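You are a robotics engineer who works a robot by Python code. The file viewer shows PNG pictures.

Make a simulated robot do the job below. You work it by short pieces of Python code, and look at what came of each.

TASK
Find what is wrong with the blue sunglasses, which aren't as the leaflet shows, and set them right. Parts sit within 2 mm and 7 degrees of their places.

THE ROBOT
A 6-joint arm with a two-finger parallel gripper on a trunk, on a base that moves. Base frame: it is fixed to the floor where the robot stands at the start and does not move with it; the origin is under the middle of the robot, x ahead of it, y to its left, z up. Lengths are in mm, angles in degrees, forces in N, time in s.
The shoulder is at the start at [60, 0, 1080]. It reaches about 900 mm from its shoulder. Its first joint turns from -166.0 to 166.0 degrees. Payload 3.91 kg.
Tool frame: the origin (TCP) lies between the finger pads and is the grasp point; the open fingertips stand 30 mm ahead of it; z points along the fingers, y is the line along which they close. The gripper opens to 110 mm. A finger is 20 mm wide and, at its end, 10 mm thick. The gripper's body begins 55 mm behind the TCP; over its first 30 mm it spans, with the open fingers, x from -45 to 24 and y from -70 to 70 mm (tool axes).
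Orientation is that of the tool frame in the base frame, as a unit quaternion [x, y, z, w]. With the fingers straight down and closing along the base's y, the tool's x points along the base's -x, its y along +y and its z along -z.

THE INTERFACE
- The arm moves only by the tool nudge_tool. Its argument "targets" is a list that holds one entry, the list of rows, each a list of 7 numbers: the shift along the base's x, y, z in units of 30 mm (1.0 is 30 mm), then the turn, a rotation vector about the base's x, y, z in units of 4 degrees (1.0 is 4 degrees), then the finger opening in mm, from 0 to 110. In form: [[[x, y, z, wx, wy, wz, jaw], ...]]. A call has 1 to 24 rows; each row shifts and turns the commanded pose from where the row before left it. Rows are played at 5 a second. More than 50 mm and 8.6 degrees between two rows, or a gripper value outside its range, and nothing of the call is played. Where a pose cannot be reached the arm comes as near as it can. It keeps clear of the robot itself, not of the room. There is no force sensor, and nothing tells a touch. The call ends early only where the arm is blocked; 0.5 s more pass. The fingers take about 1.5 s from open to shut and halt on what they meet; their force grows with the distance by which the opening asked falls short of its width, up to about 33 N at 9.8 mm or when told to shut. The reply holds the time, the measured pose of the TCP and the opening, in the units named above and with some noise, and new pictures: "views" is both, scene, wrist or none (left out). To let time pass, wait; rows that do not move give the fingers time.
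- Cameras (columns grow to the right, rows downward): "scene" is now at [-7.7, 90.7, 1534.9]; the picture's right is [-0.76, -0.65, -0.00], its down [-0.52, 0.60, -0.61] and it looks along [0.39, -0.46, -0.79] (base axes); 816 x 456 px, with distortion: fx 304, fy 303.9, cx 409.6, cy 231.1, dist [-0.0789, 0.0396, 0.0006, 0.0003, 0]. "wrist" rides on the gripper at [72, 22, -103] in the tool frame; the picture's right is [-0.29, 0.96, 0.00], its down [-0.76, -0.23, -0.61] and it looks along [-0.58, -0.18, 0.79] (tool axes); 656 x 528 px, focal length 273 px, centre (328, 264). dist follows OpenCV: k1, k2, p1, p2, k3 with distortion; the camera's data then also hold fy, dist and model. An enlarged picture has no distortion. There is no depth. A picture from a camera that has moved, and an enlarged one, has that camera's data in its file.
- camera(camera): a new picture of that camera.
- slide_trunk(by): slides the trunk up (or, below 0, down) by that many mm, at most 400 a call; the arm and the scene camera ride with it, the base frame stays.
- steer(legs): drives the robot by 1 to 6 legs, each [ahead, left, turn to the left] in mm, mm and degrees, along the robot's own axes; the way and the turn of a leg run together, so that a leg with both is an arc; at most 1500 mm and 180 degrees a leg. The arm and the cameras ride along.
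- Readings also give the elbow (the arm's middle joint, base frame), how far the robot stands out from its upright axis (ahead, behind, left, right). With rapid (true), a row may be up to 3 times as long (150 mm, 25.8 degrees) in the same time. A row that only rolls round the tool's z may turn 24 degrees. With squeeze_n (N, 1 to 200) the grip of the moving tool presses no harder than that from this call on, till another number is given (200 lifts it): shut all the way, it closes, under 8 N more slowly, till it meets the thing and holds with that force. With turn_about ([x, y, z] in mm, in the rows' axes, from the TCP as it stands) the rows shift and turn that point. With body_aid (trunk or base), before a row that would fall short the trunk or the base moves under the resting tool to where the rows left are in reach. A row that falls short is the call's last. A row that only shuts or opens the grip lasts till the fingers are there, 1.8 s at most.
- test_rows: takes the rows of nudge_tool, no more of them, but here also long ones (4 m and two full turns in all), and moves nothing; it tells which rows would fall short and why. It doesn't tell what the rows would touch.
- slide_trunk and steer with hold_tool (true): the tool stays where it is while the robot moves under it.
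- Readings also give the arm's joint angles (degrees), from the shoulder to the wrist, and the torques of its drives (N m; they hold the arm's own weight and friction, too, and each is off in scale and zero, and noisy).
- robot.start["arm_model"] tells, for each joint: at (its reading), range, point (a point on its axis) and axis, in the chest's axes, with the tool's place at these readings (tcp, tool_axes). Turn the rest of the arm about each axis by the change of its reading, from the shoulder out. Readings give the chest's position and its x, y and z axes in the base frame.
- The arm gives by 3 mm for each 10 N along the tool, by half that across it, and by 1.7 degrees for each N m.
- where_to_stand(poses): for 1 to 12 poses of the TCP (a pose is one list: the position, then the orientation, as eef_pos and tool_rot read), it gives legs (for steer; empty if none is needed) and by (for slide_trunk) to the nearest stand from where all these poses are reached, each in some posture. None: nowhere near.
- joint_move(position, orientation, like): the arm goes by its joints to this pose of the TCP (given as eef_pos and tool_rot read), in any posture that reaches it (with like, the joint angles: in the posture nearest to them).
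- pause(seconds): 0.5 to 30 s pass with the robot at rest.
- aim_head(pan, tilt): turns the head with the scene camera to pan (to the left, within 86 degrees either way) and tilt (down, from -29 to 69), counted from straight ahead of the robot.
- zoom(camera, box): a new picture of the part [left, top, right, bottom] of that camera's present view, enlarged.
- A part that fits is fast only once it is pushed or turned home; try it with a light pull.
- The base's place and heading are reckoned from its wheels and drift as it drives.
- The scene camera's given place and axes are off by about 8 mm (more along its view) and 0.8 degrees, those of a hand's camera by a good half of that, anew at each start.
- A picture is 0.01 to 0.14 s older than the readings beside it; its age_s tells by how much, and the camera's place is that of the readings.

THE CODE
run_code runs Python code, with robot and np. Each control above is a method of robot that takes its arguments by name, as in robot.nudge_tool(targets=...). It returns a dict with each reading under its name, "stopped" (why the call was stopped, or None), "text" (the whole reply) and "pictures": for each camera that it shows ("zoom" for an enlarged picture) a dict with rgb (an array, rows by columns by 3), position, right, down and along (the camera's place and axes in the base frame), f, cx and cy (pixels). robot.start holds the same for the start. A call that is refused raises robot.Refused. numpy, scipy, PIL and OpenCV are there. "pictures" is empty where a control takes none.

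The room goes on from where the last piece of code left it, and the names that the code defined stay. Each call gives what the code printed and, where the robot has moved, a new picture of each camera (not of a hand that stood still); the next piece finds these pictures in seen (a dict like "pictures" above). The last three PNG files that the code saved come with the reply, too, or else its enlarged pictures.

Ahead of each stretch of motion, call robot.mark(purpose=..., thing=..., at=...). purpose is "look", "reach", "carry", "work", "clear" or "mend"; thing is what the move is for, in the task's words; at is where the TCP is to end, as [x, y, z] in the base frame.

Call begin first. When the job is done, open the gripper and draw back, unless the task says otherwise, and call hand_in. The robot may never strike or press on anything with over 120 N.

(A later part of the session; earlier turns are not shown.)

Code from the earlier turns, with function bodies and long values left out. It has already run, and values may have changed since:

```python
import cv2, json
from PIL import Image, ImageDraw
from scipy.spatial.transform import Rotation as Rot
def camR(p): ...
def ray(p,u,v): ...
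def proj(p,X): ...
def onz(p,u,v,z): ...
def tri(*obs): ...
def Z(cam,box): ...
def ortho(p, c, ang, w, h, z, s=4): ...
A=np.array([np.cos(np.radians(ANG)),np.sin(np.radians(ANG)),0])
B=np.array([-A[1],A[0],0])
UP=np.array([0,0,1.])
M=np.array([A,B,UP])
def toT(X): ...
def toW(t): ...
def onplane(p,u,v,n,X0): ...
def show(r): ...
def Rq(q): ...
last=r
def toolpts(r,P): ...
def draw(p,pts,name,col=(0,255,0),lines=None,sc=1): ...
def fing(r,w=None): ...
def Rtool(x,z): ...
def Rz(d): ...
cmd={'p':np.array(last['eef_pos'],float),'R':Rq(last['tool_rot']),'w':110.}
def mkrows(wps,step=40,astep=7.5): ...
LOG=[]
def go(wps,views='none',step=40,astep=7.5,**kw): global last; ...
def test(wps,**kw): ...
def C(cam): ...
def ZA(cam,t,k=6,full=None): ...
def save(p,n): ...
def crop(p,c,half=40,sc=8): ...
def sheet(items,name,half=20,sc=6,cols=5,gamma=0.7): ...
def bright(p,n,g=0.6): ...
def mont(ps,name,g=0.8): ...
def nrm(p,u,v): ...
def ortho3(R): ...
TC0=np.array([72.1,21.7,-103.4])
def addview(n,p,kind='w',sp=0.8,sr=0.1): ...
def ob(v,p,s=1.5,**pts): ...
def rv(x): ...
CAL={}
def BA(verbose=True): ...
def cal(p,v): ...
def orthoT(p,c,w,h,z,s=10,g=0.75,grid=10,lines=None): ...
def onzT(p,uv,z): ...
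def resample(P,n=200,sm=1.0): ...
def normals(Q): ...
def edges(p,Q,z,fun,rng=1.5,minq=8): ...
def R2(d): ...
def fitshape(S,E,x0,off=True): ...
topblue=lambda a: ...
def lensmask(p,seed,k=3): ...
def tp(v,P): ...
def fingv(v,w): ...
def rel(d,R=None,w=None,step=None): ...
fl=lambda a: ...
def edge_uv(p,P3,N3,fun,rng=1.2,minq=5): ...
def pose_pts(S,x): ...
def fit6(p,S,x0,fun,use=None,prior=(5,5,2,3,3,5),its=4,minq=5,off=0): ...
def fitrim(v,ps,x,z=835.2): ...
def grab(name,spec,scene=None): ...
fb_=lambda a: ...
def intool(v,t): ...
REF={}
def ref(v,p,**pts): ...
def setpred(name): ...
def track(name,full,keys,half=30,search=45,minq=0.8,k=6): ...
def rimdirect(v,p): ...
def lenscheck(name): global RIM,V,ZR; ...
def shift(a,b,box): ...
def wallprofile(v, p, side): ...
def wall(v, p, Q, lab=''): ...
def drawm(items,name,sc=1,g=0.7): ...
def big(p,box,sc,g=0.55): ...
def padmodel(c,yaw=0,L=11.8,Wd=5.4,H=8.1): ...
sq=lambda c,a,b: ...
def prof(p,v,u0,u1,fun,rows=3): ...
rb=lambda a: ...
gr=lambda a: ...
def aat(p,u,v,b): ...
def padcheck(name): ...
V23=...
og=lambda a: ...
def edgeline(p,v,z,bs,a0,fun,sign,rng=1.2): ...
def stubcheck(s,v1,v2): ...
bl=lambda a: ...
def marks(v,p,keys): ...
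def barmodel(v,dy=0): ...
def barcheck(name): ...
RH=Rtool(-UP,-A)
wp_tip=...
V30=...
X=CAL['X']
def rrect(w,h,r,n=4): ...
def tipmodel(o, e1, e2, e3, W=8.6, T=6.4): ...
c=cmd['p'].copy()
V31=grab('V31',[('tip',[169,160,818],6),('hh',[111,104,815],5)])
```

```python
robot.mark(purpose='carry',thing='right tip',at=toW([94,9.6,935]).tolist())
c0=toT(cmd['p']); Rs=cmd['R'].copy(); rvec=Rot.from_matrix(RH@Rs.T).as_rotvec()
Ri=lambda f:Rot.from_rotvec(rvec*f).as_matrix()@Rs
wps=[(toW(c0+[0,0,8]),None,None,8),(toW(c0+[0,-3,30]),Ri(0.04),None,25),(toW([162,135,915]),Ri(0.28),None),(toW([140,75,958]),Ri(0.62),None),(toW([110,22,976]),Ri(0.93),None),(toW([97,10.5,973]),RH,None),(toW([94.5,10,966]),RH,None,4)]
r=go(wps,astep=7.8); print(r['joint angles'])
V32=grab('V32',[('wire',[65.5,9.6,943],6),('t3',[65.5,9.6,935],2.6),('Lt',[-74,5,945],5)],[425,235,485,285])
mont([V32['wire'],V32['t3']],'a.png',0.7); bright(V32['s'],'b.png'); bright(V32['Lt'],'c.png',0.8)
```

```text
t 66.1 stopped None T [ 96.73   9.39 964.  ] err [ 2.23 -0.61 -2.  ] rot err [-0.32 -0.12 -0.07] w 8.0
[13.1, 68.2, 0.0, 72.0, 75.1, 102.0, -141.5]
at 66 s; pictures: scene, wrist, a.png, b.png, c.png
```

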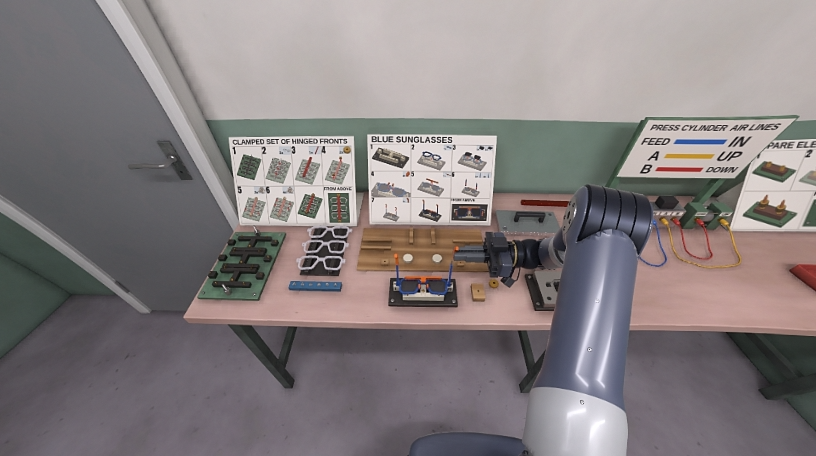

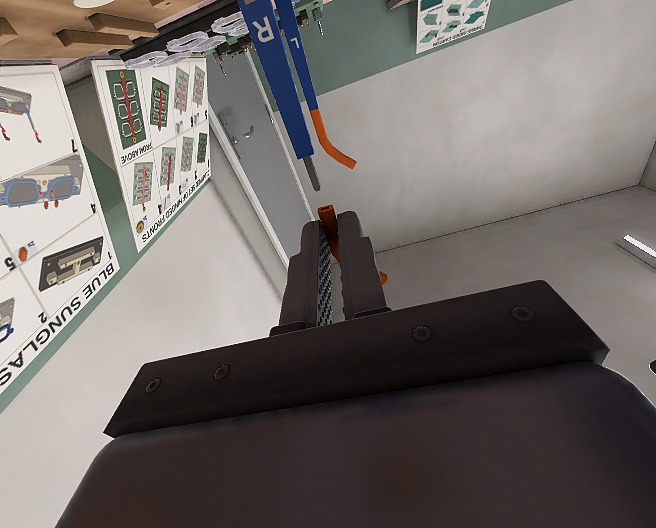

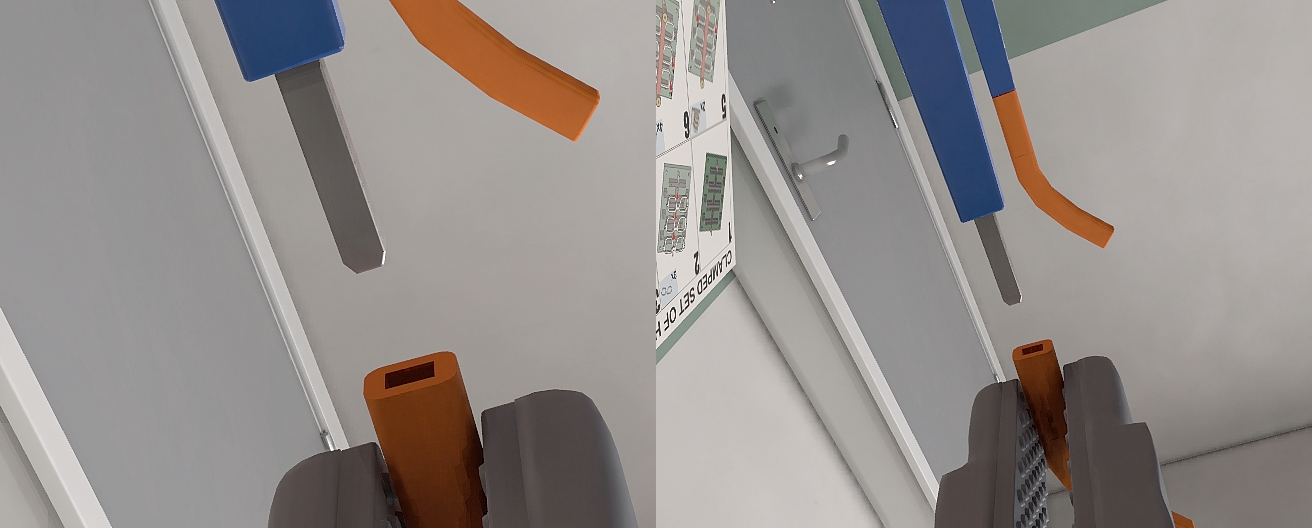

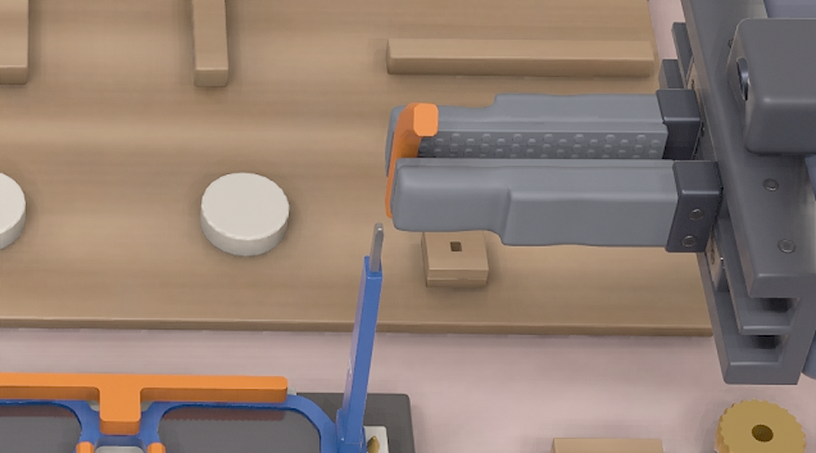

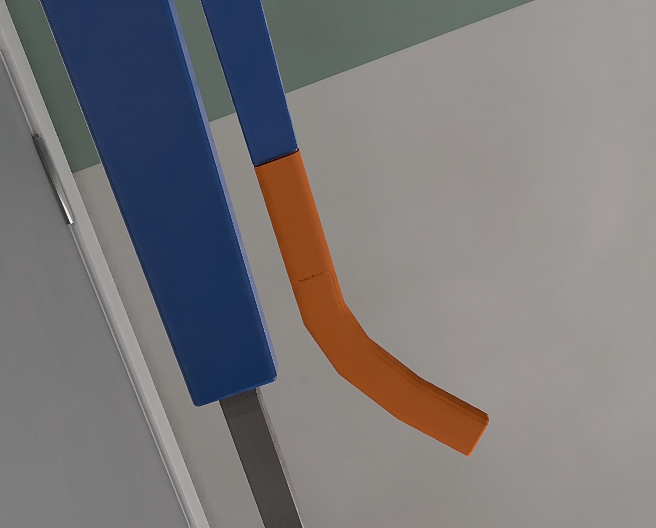

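```python
setpred('V32'); p=cal(V32['wire'],'V32')
print('tcp by readings',toT(CAL['P']['V32'][2]),M@Rot.from_matrix(CAL['P']['V32'][3]@cmd['R'].T).as_rotvec(degrees=True))
Rt31=CAL['P']['V31'][3]; OH=intool('V31',toT(CAL['X']['tipO'])); print('opening in tool before the grip',OH)
# in-hand pose from the hole's corners and the side outlines
def camray(p,u,v): # in tool axes
    d=CAL['RC'].T@np.r_[nrm(p,u,v),1]; return TC0+CAL['dt'],d/np.linalg.norm(d)
def tproj(p,P):
    c=(np.atleast_2d(P)-TC0-CAL['dt'])@CAL['RC'].T; return c[:,:2]/c[:,2:]*p['f']+[p['cx'],p['cy']]
for nm,pp,uv in(('V31',V31['tip'],(308.5,208.5)),('V32',V32['wire'],(409.5,374.5))):
    o_,d_=camray(pp,*uv); print(nm,'opening at z=28.35',o_+d_*(28.35-o_[2])/d_[2])
def ttip(p,o,ry=0,rz=0,rx=0):
    R=rv([rx,ry,rz]); return tipmodel(o,R@[-1,0,0],R@[0,-1,0],R@[0,0,-1])
o_,d_=camray(V32['wire'],409.5,374.5); OH=o_+d_*(28.35-o_[2])/d_[2]
def drawt(p,lines,sc=2,g=0.55):
    im=Image.fromarray((255*(p['rgb']/255.)**g).astype(np.uint8)); im=im.resize((im.width*sc,im.height*sc),Image.BICUBIC); d=ImageDraw.Draw(im)
    for L in lines: d.line([tuple(x) for x in (tproj(p,L)+0.5)*sc-0.5],fill=(0,255,0),width=1)
    return im
V32['sl']=ZA('wrist',toT(tp('V32',[3,0,28])[0]),6,V32['full'])
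drawt(V32['sl'],ttip(None,OH)).save('a.png')
V32['s6']=Z('scene',[440,240,476,272]); bright(V32['s6'],'b.png',0.9)
print('end in tool', intool('V31',[147.7,208.5,818.0]))
```

```text
tcp by readings [ 95.88   7.57 964.86] [-0.17 -0.15 -0.05]
opening in tool before the grip [16.14  0.41 28.37]
V31 opening at z=28.35 [15.72  0.22 28.35]
V32 opening at z=28.35 [15.93  0.19 28.35]
end in tool [-42.74  22.29  28.11]
at 66 s; pictures: a.png, b.png
```

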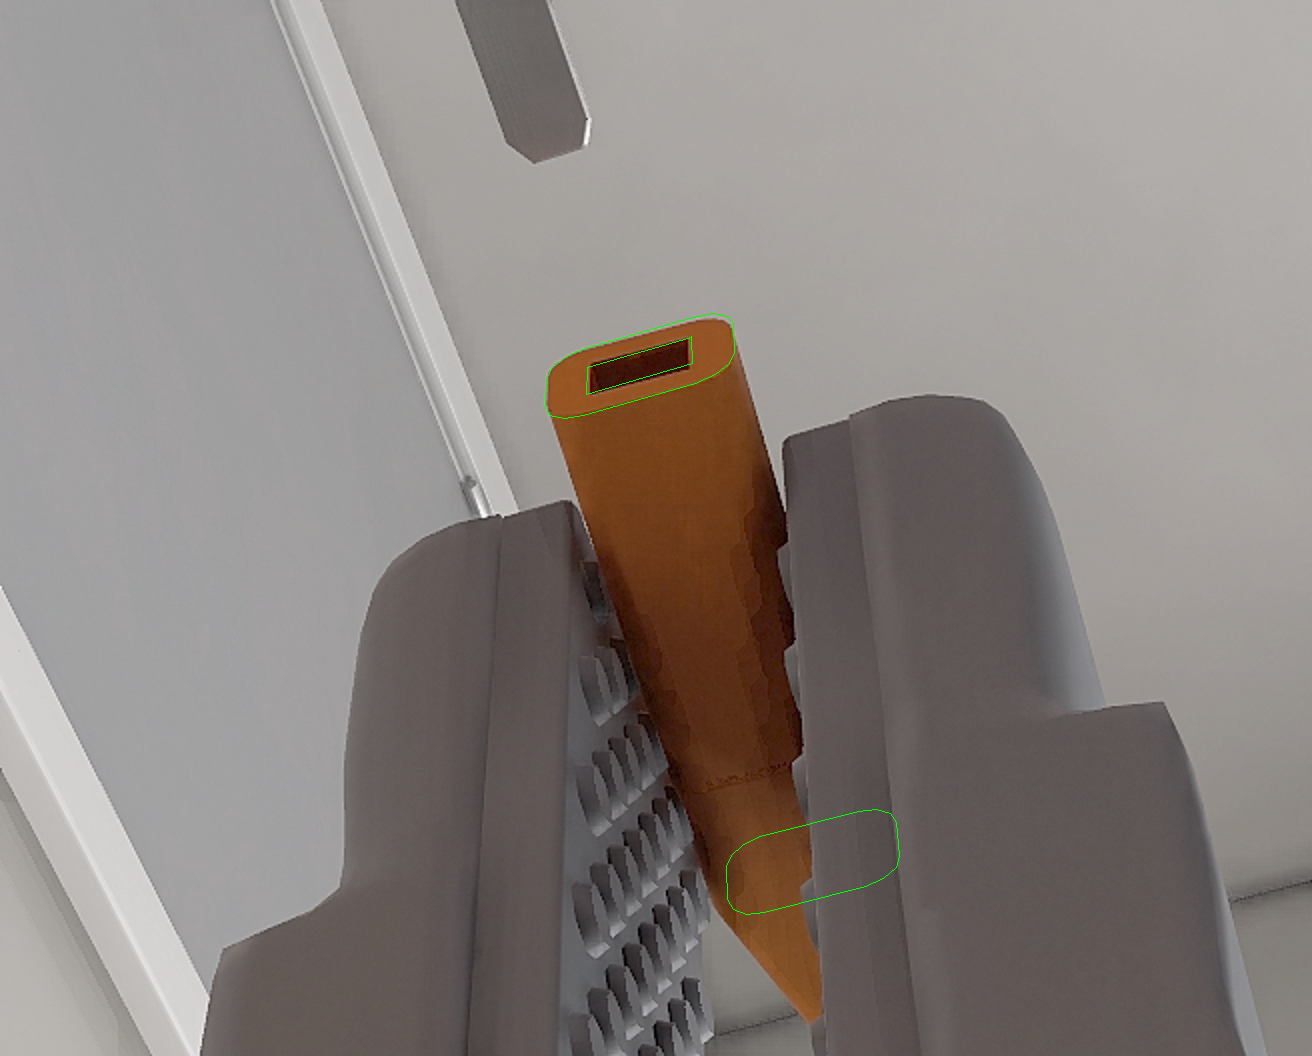

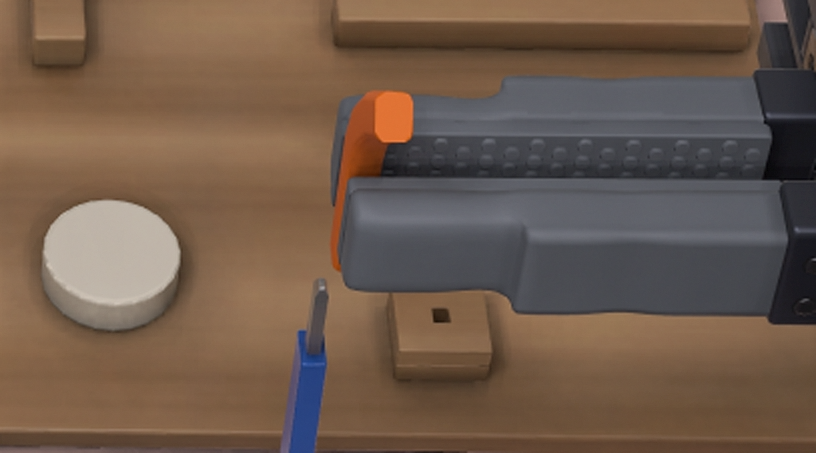

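```python
def rayT(p,u,v,z):
    o_,d_=camray(p,u,v); return o_+d_*(z-o_[2])/d_[2]
# sleeve's outline on the -y side, in tool axes
sl=V32['sl']; print('outline',[rayT(sl,u/2,v/2,29.8).round(2).tolist() for u,v in((553,425),(578,500),(600,563),(709,895))])
w=V32['wire']; W=[rayT(w,u,v,29.5) for u,v in((276,75),(343,262),(319,61),(380,251),(358,273),(383,264))]; print(np.array(W))
print('wire lean dy/dx',np.degrees(np.arctan2((W[1]+W[3]-W[0]-W[2])[1],-(W[1]+W[3]-W[0]-W[2])[0])))
print('sleeve lean',np.degrees(np.arctan2(*( (rayT(sl,709/2,895/2,29.8)-rayT(sl,553/2,425/2,29.8))[[1,0]]*[1,-1]))))
s6=cal(V32['s6'],'S')
u=(prof(V32['s6'],292,308,318,rb,1)+prof(V32['s6'],292,322,332,rb,1))/2; print(u)
WT=toT(onplane(s6,u+0.8,281,B,toW([0,9.6,0]))); print('wire top by head camera',WT)
ul,ur=prof(V32['s6'],118,368,380,lambda a:a[...,0],2),prof(V32['s6'],118,406,420,rb,2); print(ul,ur)
def hand(v,d): 
    c,Rc,t,Rt=CAL['P'][v]; return t+np.array(d)@M,Rt
def tipW(t,Rt,o,rz=1.7):
    L=ttip(None,o,0,rz); R=rv([0,0,rz]); e=o+R@np.array([-58.8,21.8,0]); return [t+l@Rt.T for l in L],t+Rt@e
print('bottom left outline',prof(V32['s6'],250,324,338,rb,2))
# hand offset: wire's top edge on its ray in the hand camera, for several depths
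Rt=CAL['P']['V32'][3]
for z in(29,30,31,32):
    q=rayT(w,370.5,268.5,z); t=toW(WT+[0.45,0,0])-Rt@q; L,e=tipW(t,Rt,OH)
    uv=proj(s6,L[0]); print(z,'tcp',toT(t),'opening',toT(t+Rt@OH),'end px',proj(s6,e)[0],'left px',uv[uv[:,0].argmin()])
```

```text
outline [[13.63, -4.56, 29.8], [9.73, -4.68, 29.8], [6.35, -4.75, 29.8], [-12.99, -5.42, 29.8]]
[[42.9  -2.15 29.5 ]
 [26.9  -2.16 29.5 ]
 [42.89  1.41 29.5 ]
 [26.87  1.1  29.5 ]
 [25.6  -1.28 29.5 ]
 [25.72  0.98 29.5 ]]
wire lean dy/dx -0.5790131060055479
sleeve lean -1.8405626156939958
319.3764482546968
wire top by head camera [ 65.75   9.6  938.8 ]
374.57212036611236 412.58604266588117
bottom left outline 335.916551660862
29 tcp [ 95.13   9.59 964.74] opening [ 66.82   9.37 948.73] end px [375.79 105.55] left px [312.44 235.88]
30 tcp [ 96.13   9.43 964.35] opening [ 67.83   9.21 948.35] end px [381.68 107.85] left px [317.9  237.98]
31 tcp [ 97.13   9.28 963.96] opening [ 68.83   9.06 947.96] end px [387.57 110.15] left px [323.36 240.08]
32 tcp [ 98.14   9.12 963.58] opening [ 69.83   8.91 947.57] end px [393.46 112.45] left px [328.82 242.18]
at 66 s; pictures: none, as the robot has not moved
```

```python
rg=lambda a:a[...,0]-a[...,1]
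def sil(s,v,u0,u1): return prof(s,v,u0,u1,rg,2)
def predsil(s6,t,Rt,vs):
    L,e=tipW(t,Rt,OH,1.85); a=proj(s6,L[0]); b=proj(s6,L[2]); out=[]
    for v in vs:
        f=(v-a[:,1])/(b[:,1]-a[:,1]); ok=(f>=0)&(f<=1); out.append(np.min((a[:,0]+f*(b[:,0]-a[:,0]))[ok]))
    return np.array(out)
vs=[215,225,235,242]
print([round(sil(V32['s6'],v,322,342),1) for v in vs])
for z in(31,32,33):
    q=rayT(w,370.5,268.5,z); t=toW(WT+[0.45,0,0])-Rt@q; print(z,predsil(s6,t,Rt,vs))
q=rayT(w,370.5,268.5,32.2); t=toW(WT+[0.45,0,0])-Rt@q; L,e=tipW(t,Rt,OH,1.85)
F=[t+np.array([[9.7,s_*4.7,31],[-9.7,s_*4.7,31],[-9.7,s_*14,31],[9.7,s_*14,31],[9.7,s_*4.7,31]])@Rt.T for s_ in(-1,1)]
im=Image.fromarray(V32['s6']['rgb']).crop((280,60,460,380)).resize((720,1280),Image.BICUBIC); d=ImageDraw.Draw(im)
for l in L+F: d.line([tuple(x) for x in (proj(s6,l)+0.5-[280,60])*4-0.5],fill=(0,255,0))
im.save('a.png')
```

```text
[np.float64(333.6), np.float64(339.8), np.float64(338.6), np.float64(337.9)]
31 [326.69 325.37 324.04 328.37]
32 [332.47 331.12 329.78 328.84]
33 [338.24 336.88 335.53 334.58]
at 66 s; pictures: a.png
```

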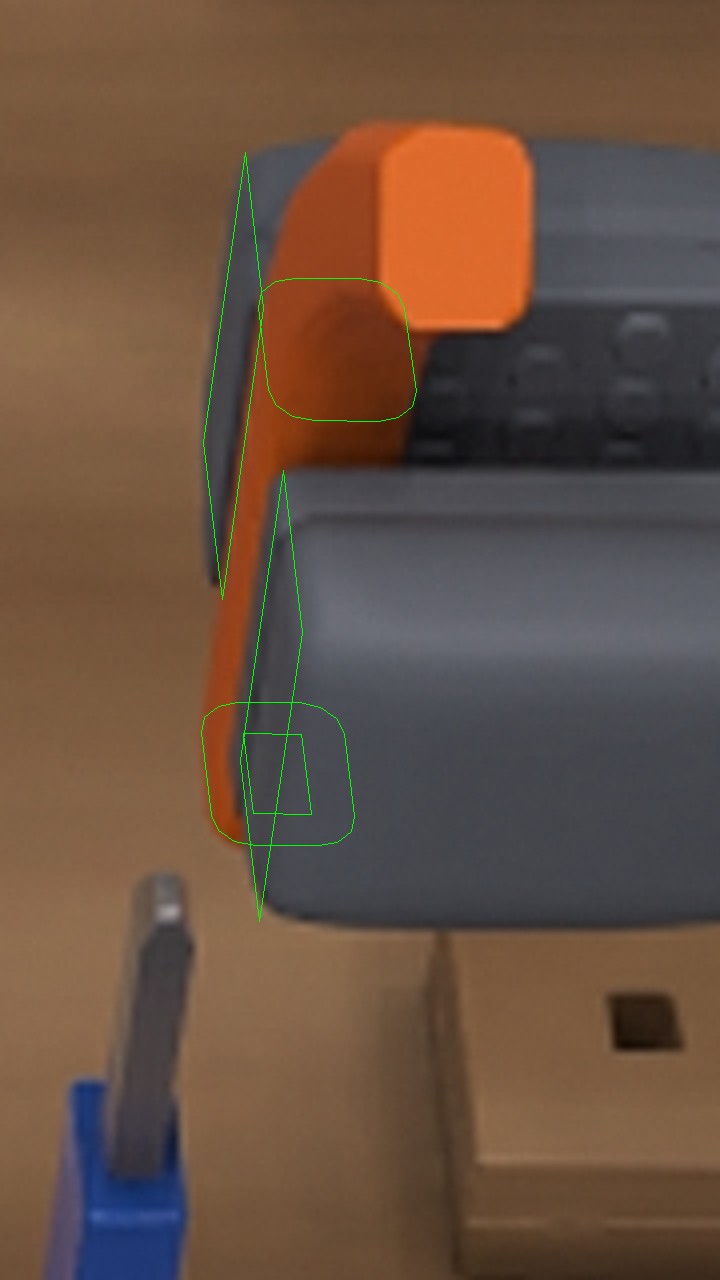

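```python
def Rax(ax,d): return Rot.from_rotvec(np.radians(d)*ax).as_matrix()
r=go([(cmd['p']+np.array([-4.1,0.35,-5.2])@M,Rax(A,1.25)@cmd['R'],None,2.3),(None,None,None)])
WBOX=[271,152,380,240]
def tipgrab(name):
    V=grab(name,[]); V['w']=Z('wrist',WBOX); V['s6']=Z('scene',[436,240,472,272]); setpred(name)
    im=Image.fromarray(V['s6']['rgb']).crop((310,80,490,400)).resize((594,1056),Image.BICUBIC)
    a=Image.fromarray((255*(V['w']['rgb']/255.)**0.55).astype(np.uint8)).resize((1312,1056),Image.BICUBIC)
    a.save('a.png'); im.save('b.png'); print(last['joint torques']); return V
V33=tipgrab('V33')
```

```text
t 67.1 stopped None T [ 90.61   8.65 959.  ] err [ 0.21 -1.7  -1.8 ] rot err [ 0.02 -0.16  0.14] w 8.0
[0.24, -15.82, -0.73, -3.61, 0.51, 0.89, -0.16]
at 67 s; pictures: scene, wrist, a.png, b.png
```

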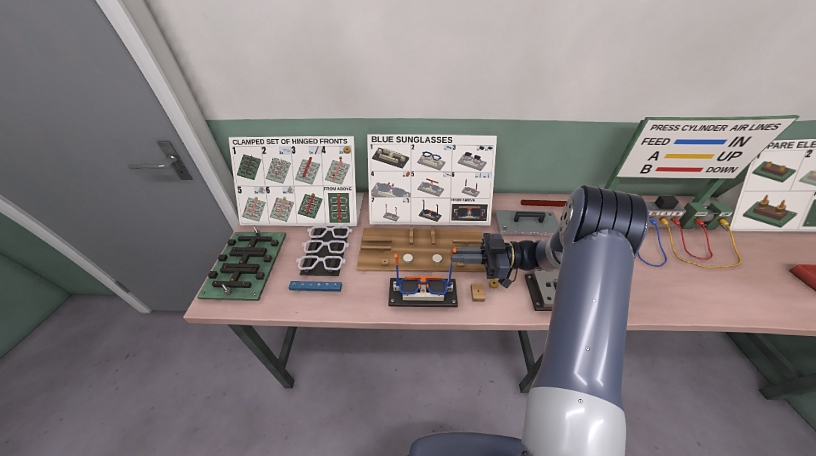

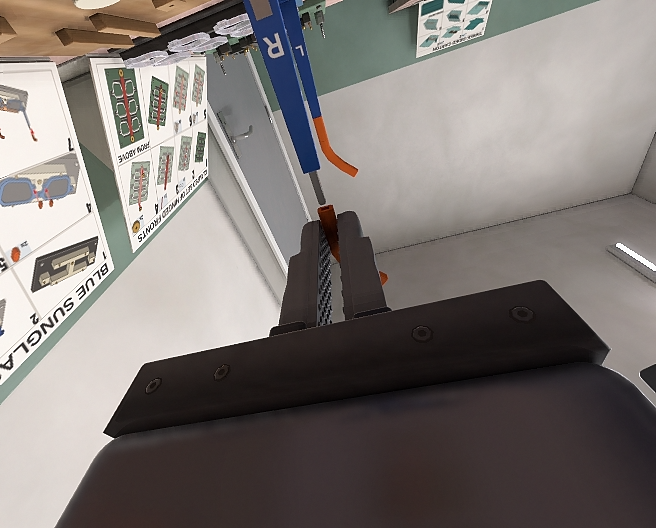

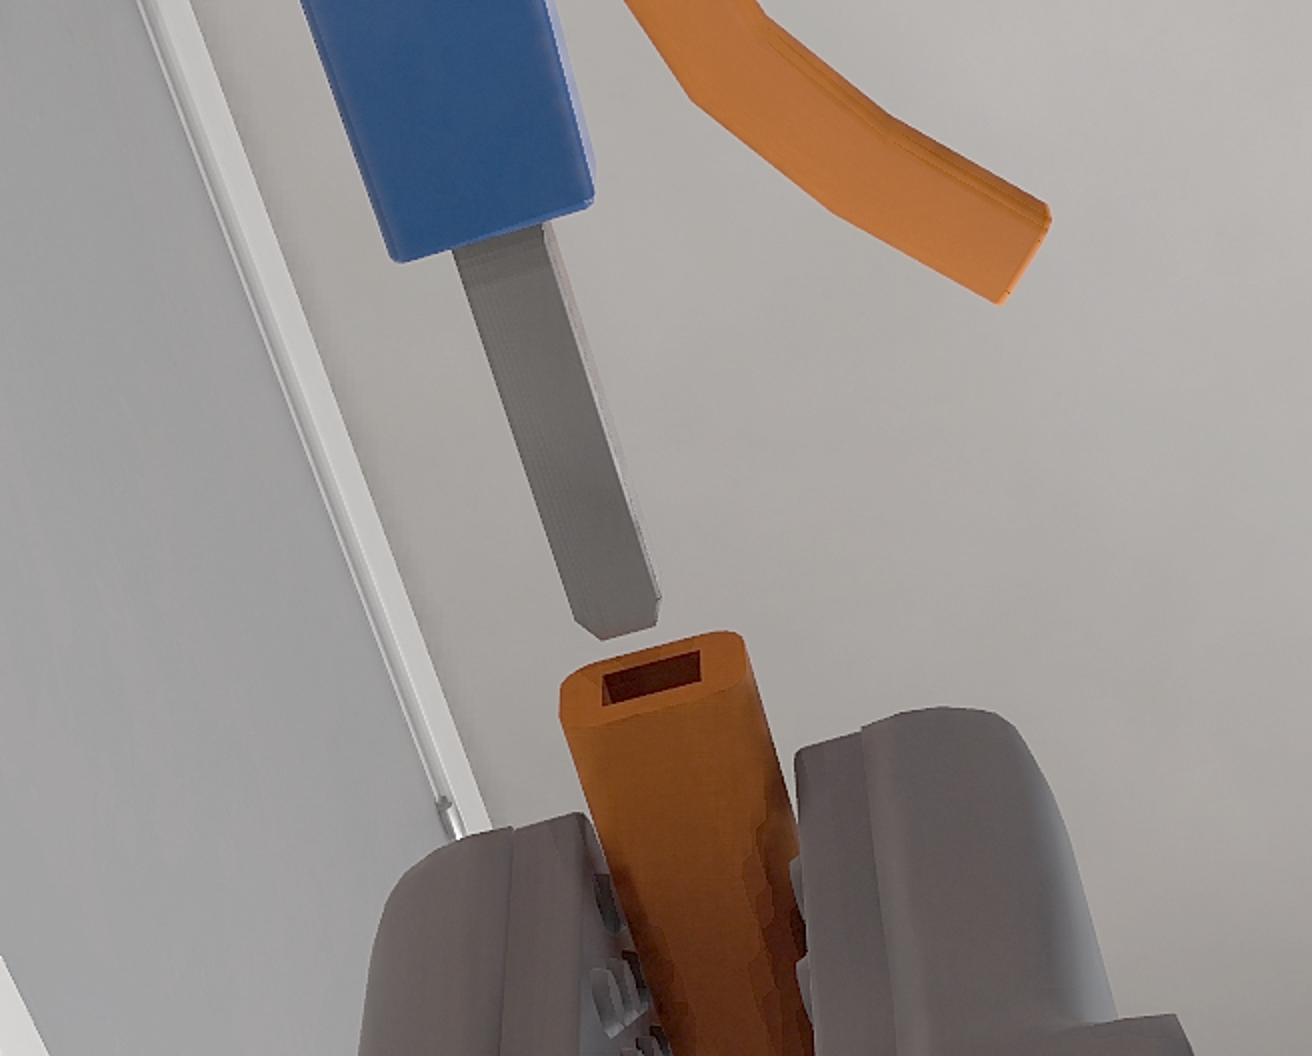

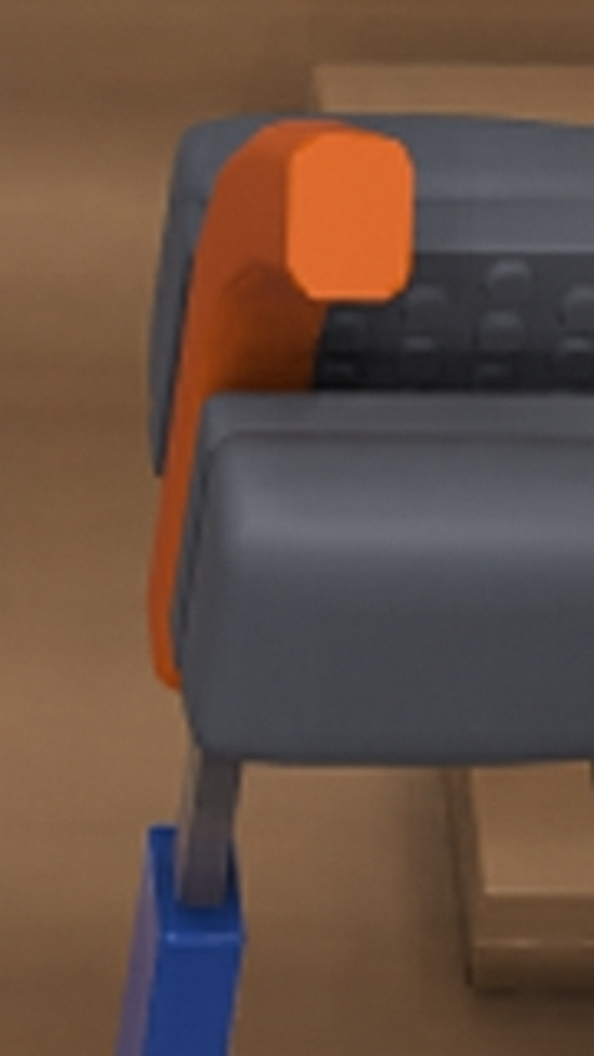

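```python
T32=t.copy(); R32=Rt.copy(); S32=V32['s6']
def tipsolve(name,V,wtop):
    s=V['s6']; off=np.array([s['cx']-S32['cx'],s['cy']-S32['cy']]); 
    def sh(box,guess):
        l,t_,r_,b_=box; A_=cv2.cvtColor(S32['rgb'],cv2.COLOR_RGB2GRAY).astype(np.float32)+0; B_=cv2.cvtColor(s['rgb'],cv2.COLOR_RGB2GRAY).astype(np.float32)
        m=cv2.matchTemplate(s['rgb'],S32['rgb'][t_:b_,l:r_],cv2.TM_CCOEFF_NORMED); _,q,_,(i,j)=cv2.minMaxLoc(m)
        di=(m[j,i-1]-m[j,i+1])/(2*(m[j,i-1]-2*m[j,i]+m[j,i+1])); dj=(m[j-1,i]-m[j+1,i])/(2*(m[j-1,i]-2*m[j,i]+m[j+1,i]))
        return np.array([i+di-l,j+dj-t_])-off,round(q,2)
    dh,q1=sh((338,165,420,262),0); dt_,q2=sh((285,355,335,420),0); dp,q3=sh((40,195,185,335),0); de,q4=sh((368,88,420,148),0)
    print('shifts hand',dh,q1,'end',de,q4,'temple',dt_,q2,'post',dp,q3)
    Rt=CAL['P'][name][3]; P0=np.array([-5,8,28.]); u0=proj(s6,T32+R32@P0)[0]; out=[]
    zs=np.arange(24,34,0.02); best=None
    for z in zs:
        q=rayT(V['w'],*wtop,z); t=toW(WT+[0.45,0,0])-Rt@q; du=proj(s6,t+Rt@P0)[0]-u0-(dh-[dt_[0],dp[1]])
        if best is None or abs(du[0])<abs(best[0][0]): best=(du,z,t)
    du,z,t=best; op=toT(t+Rt@OH); print('row residual px',du[1],'opening',op,'to go',WT-op,'rot',M@Rot.from_matrix(Rt@RH.T).as_rotvec(degrees=True)); return op
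tipsolve('V33',V33,(314.75,316))
```

```text
shifts hand [-33.3   21.77] 0.99 end [-35.09  28.42] 0.97 temple [0.08 0.66] 0.99 post [ 0.16 -0.  ] 1.0
row residual px -0.2144539308445701 opening [ 64.75   9.51 941.75] to go [ 1.    0.09 -2.95] rot [ 1.31 -0.04  0.01]
at 67 s; pictures: none, as the robot has not moved
```

```python
r=go([rel([0.9,0.05,-1.3]),(None,None,None)])
V34=tipgrab('V34')
```

```text
t 68.5 stopped None T [ 90.3    9.04 958.6 ] err [-1.   -1.36 -0.9 ] rot err [-0.05 -0.12 -0.14] w 8.0
[-0.22, -15.72, -0.87, -2.98, 0.48, 0.91, -0.07]
at 69 s; pictures: scene, wrist, a.png, b.png
```

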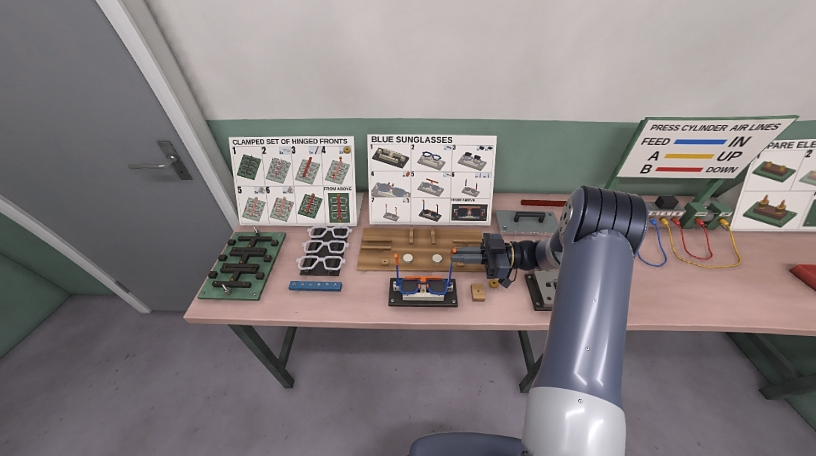

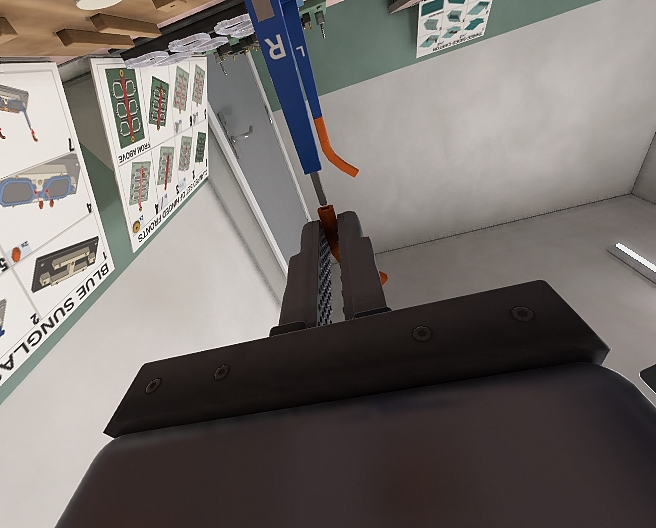

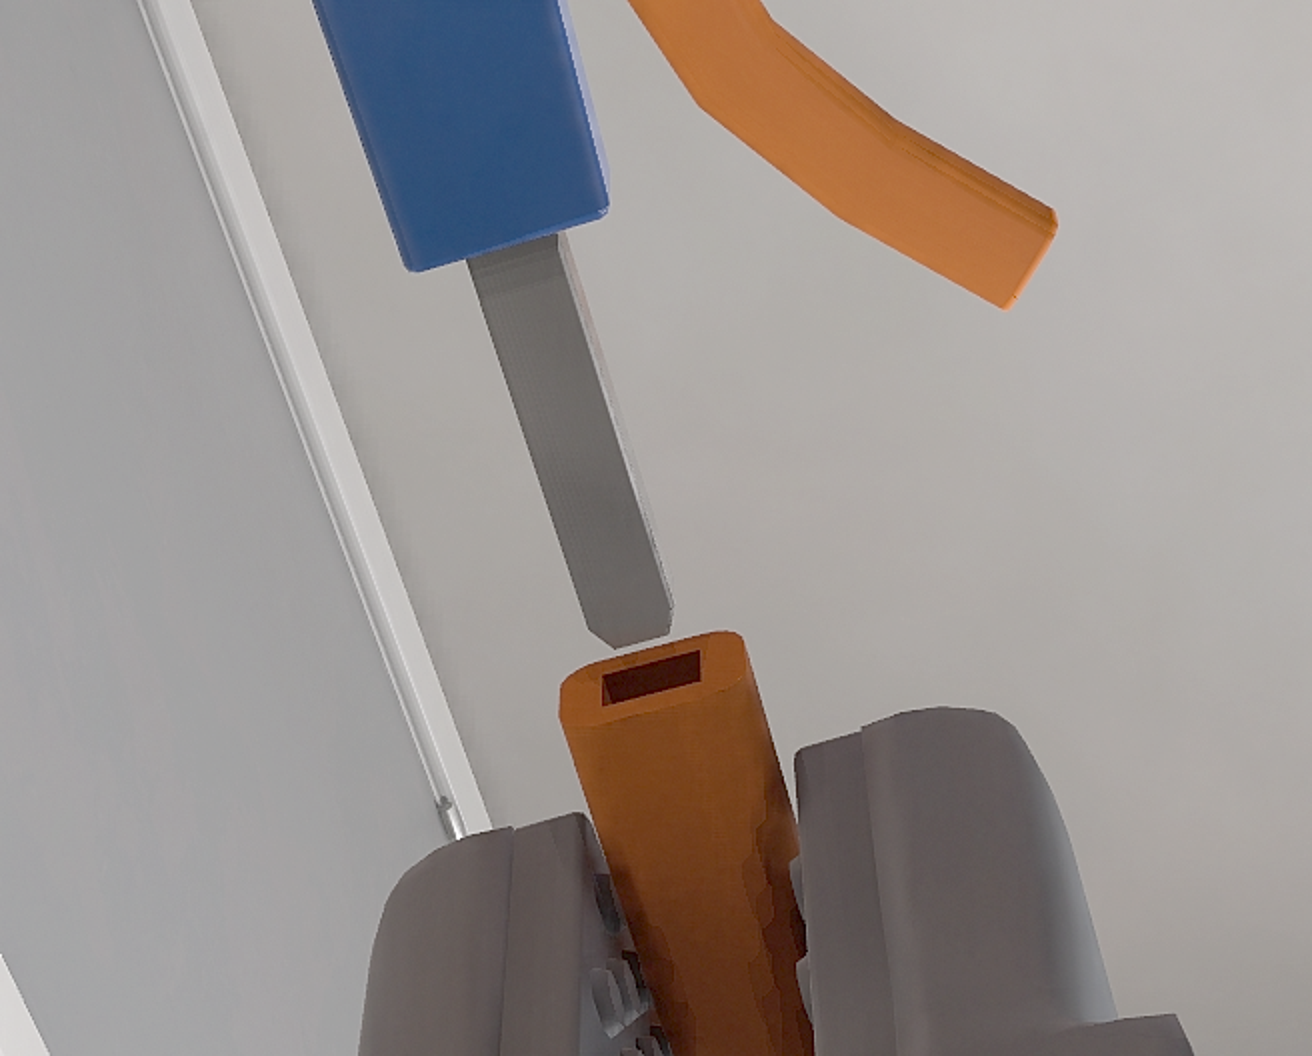

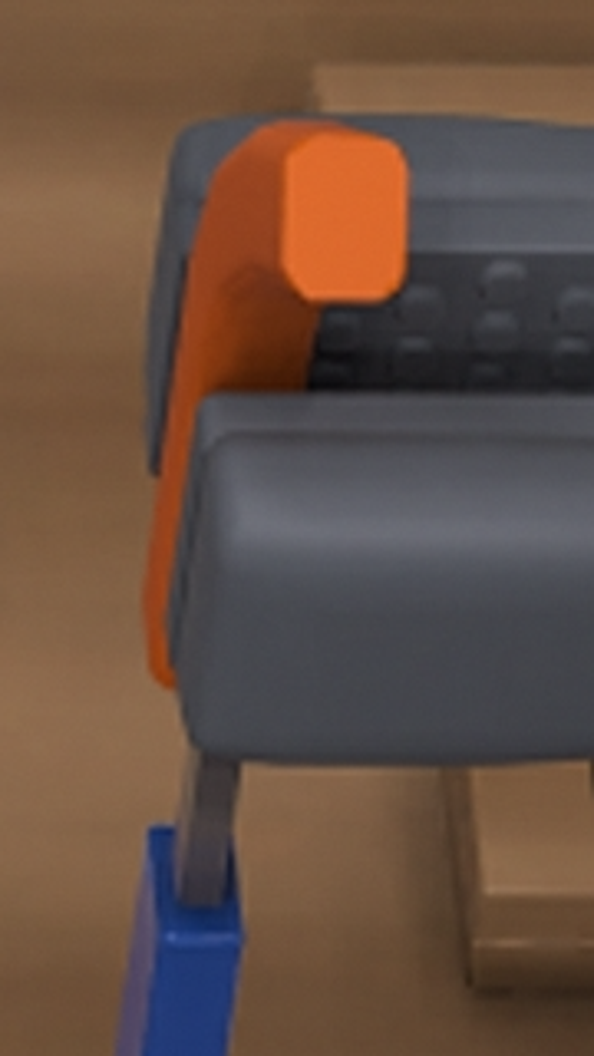

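```python
tipsolve('V34',V34,((616+669)/4,(648+634)/4))
for l in LOG[-3:]: print(toT(l[0]),l[2]['joint angles'],toT(l[2]['eef_pos']))
```

```text
shifts hand [-34.79  21.93] 0.99 end [-36.69  28.66] 0.97 temple [-0.13  0.48] 0.99 post [-0.1   0.01] 1.0
row residual px -0.35631514711849377 opening [ 64.63   9.94 941.25] to go [ 1.12 -0.34 -2.45] rot [ 1.33 -0.06  0.01]
[ 94.5  10.  966. ] [13.1, 68.2, 0.0, 72.0, 75.1, 102.0, -141.5] [ 96.73   9.39 964.  ]
[ 90.4   10.35 960.8 ] [12.6, 68.8, 0.0, 72.0, 75.4, 101.6, -143.5] [ 90.61   8.65 959.  ]
[ 91.3  10.4 959.5] [12.5, 68.9, 0.0, 71.9, 75.4, 101.5, -143.5] [ 90.3    9.04 958.6 ]
at 69 s; pictures: none, as the robot has not moved
```

```python
r=go([rel([1.0,-0.2,-0.2]),(None,None,None)])
V35=tipgrab('V35')
def wiretop(V):
    l,t_,r_,b_=280,280,345,322
    m=cv2.matchTemplate(V['w']['rgb'],V33['w']['rgb'][250:318,270:335],cv2.TM_CCOEFF_NORMED); _,q,_,(i,j)=cv2.minMaxLoc(m)
    m2=cv2.matchTemplate(V['w']['rgb'],V33['w']['rgb'][85:160,185:305],cv2.TM_CCOEFF_NORMED); _,q2,_,(i2,j2)=cv2.minMaxLoc(m2)
    print('wire shift',i-270,j-250,round(q,2),'root shift',i2-185,j2-85,round(q2,2)); return (314.75+i-270,316+j-250)
tipsolve('V35',V35,wiretop(V35))
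```

```text
t 69.0 stopped None T [ 91.87   9.16 959.7 ] err [-0.43 -1.04  0.4 ] rot err [-0.05 -0.12 -0.14] w 8.0
[0.08, -15.36, -0.36, -3.36, 0.52, 0.96, -0.05]
wire shift 7 -3 0.98 root shift 8 -2 1.0
shifts hand [-30.14  20.44] 0.99 end [-31.83  27.32] 0.97 temple [-0.05  0.4 ] 0.99 post [-0.02  0.02] 1.0
row residual px -0.47538237231458425 opening [ 65.44  10.07 941.53] to go [ 0.31 -0.47 -2.73] rot [ 1.3  -0.15  0.01]
at 69 s; pictures: scene, wrist, a.png, b.png
```

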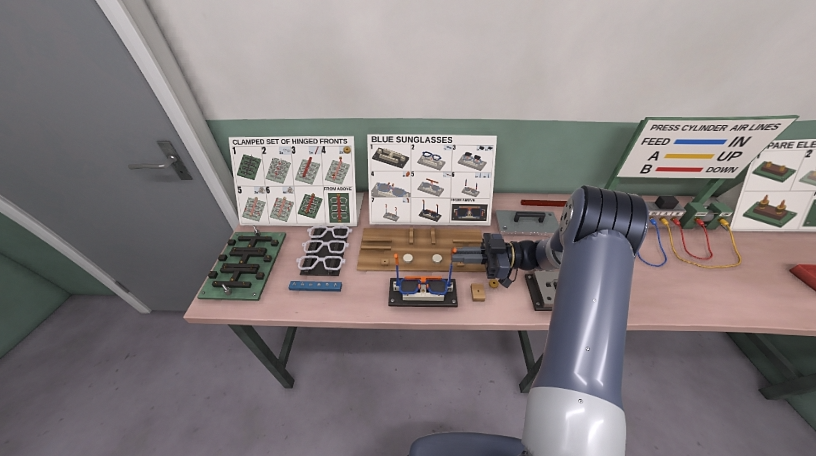

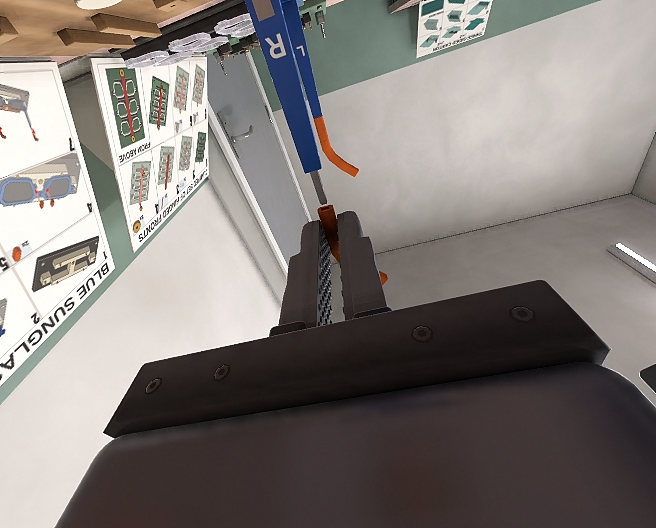

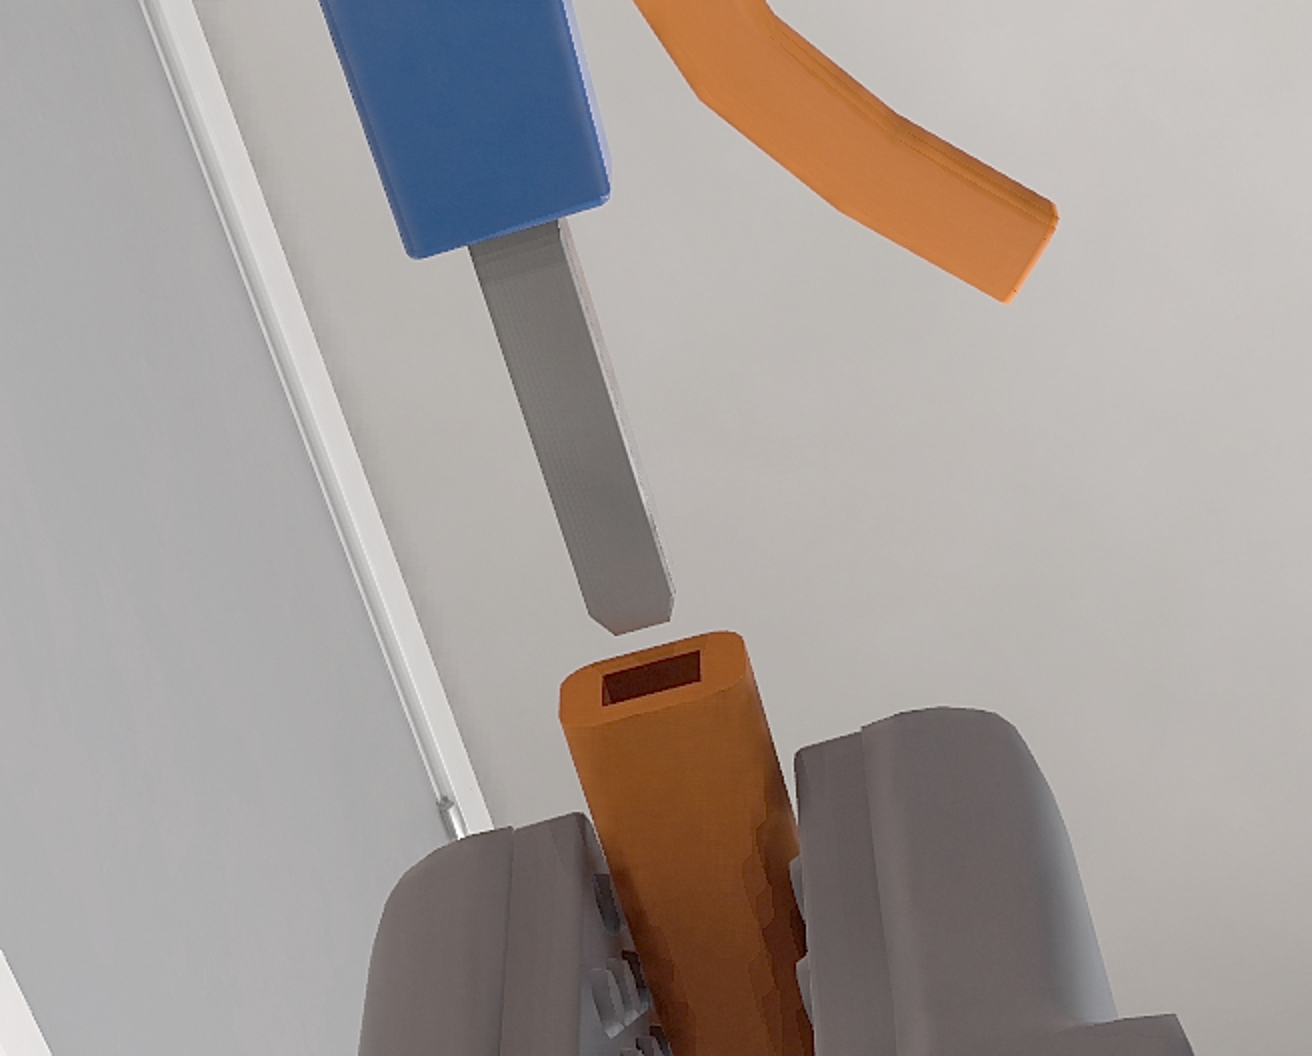

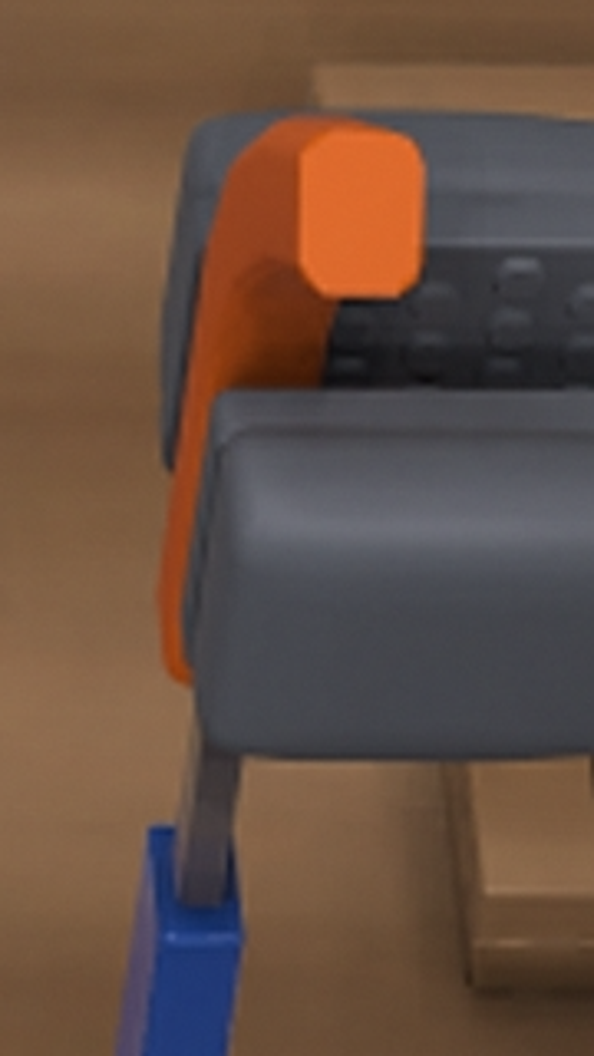

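```python
c=cmd['p'].copy()
r=go([(c+np.array([0.25,-0.5,-1.0])@M,None,None),(c+np.array([0.25,-0.5,-6.0])@M,None,None,1.25)])
V36=tipgrab('V36')
def roottop(V):
    m2=cv2.matchTemplate(V['w']['rgb'],V33['w']['rgb'][85:150,185:305],cv2.TM_CCOEFF_NORMED); _,q2,_,(i2,j2)=cv2.minMaxLoc(m2); print('root shift',i2-185,j2-85,round(q2,2))
    return rayT(V['w'],248+i2-185,117+j2-85,26.1)
print('temple shoulder in tool',roottop(V36),'opening',OH)
tipsolve('V36',V36,(330,360))
```

```text
t 70.2 stopped None T [ 92.02   7.09 952.6 ] err [-0.53 -2.61 -0.7 ] rot err [-0.02 -0.05  0.04] w 8.0
[0.03, -15.32, -0.99, -3.2, 0.38, 0.95, -0.08]
root shift 29 79 0.96
temple shoulder in tool [30.14  0.62 26.1 ] opening [15.93  0.19 28.35]
shifts hand [-28.47  51.07] 0.99 end [-30.18  59.63] 0.97 temple [0.56 2.42] 0.98 post [ 0.03 -0.01] 1.0
row residual px -10.862811417149885 opening [ 65.99   9.43 936.82] to go [-0.24  0.17  1.99] rot [ 1.3  -0.07  0.1 ]
at 70 s; pictures: scene, wrist, a.png, b.png
```

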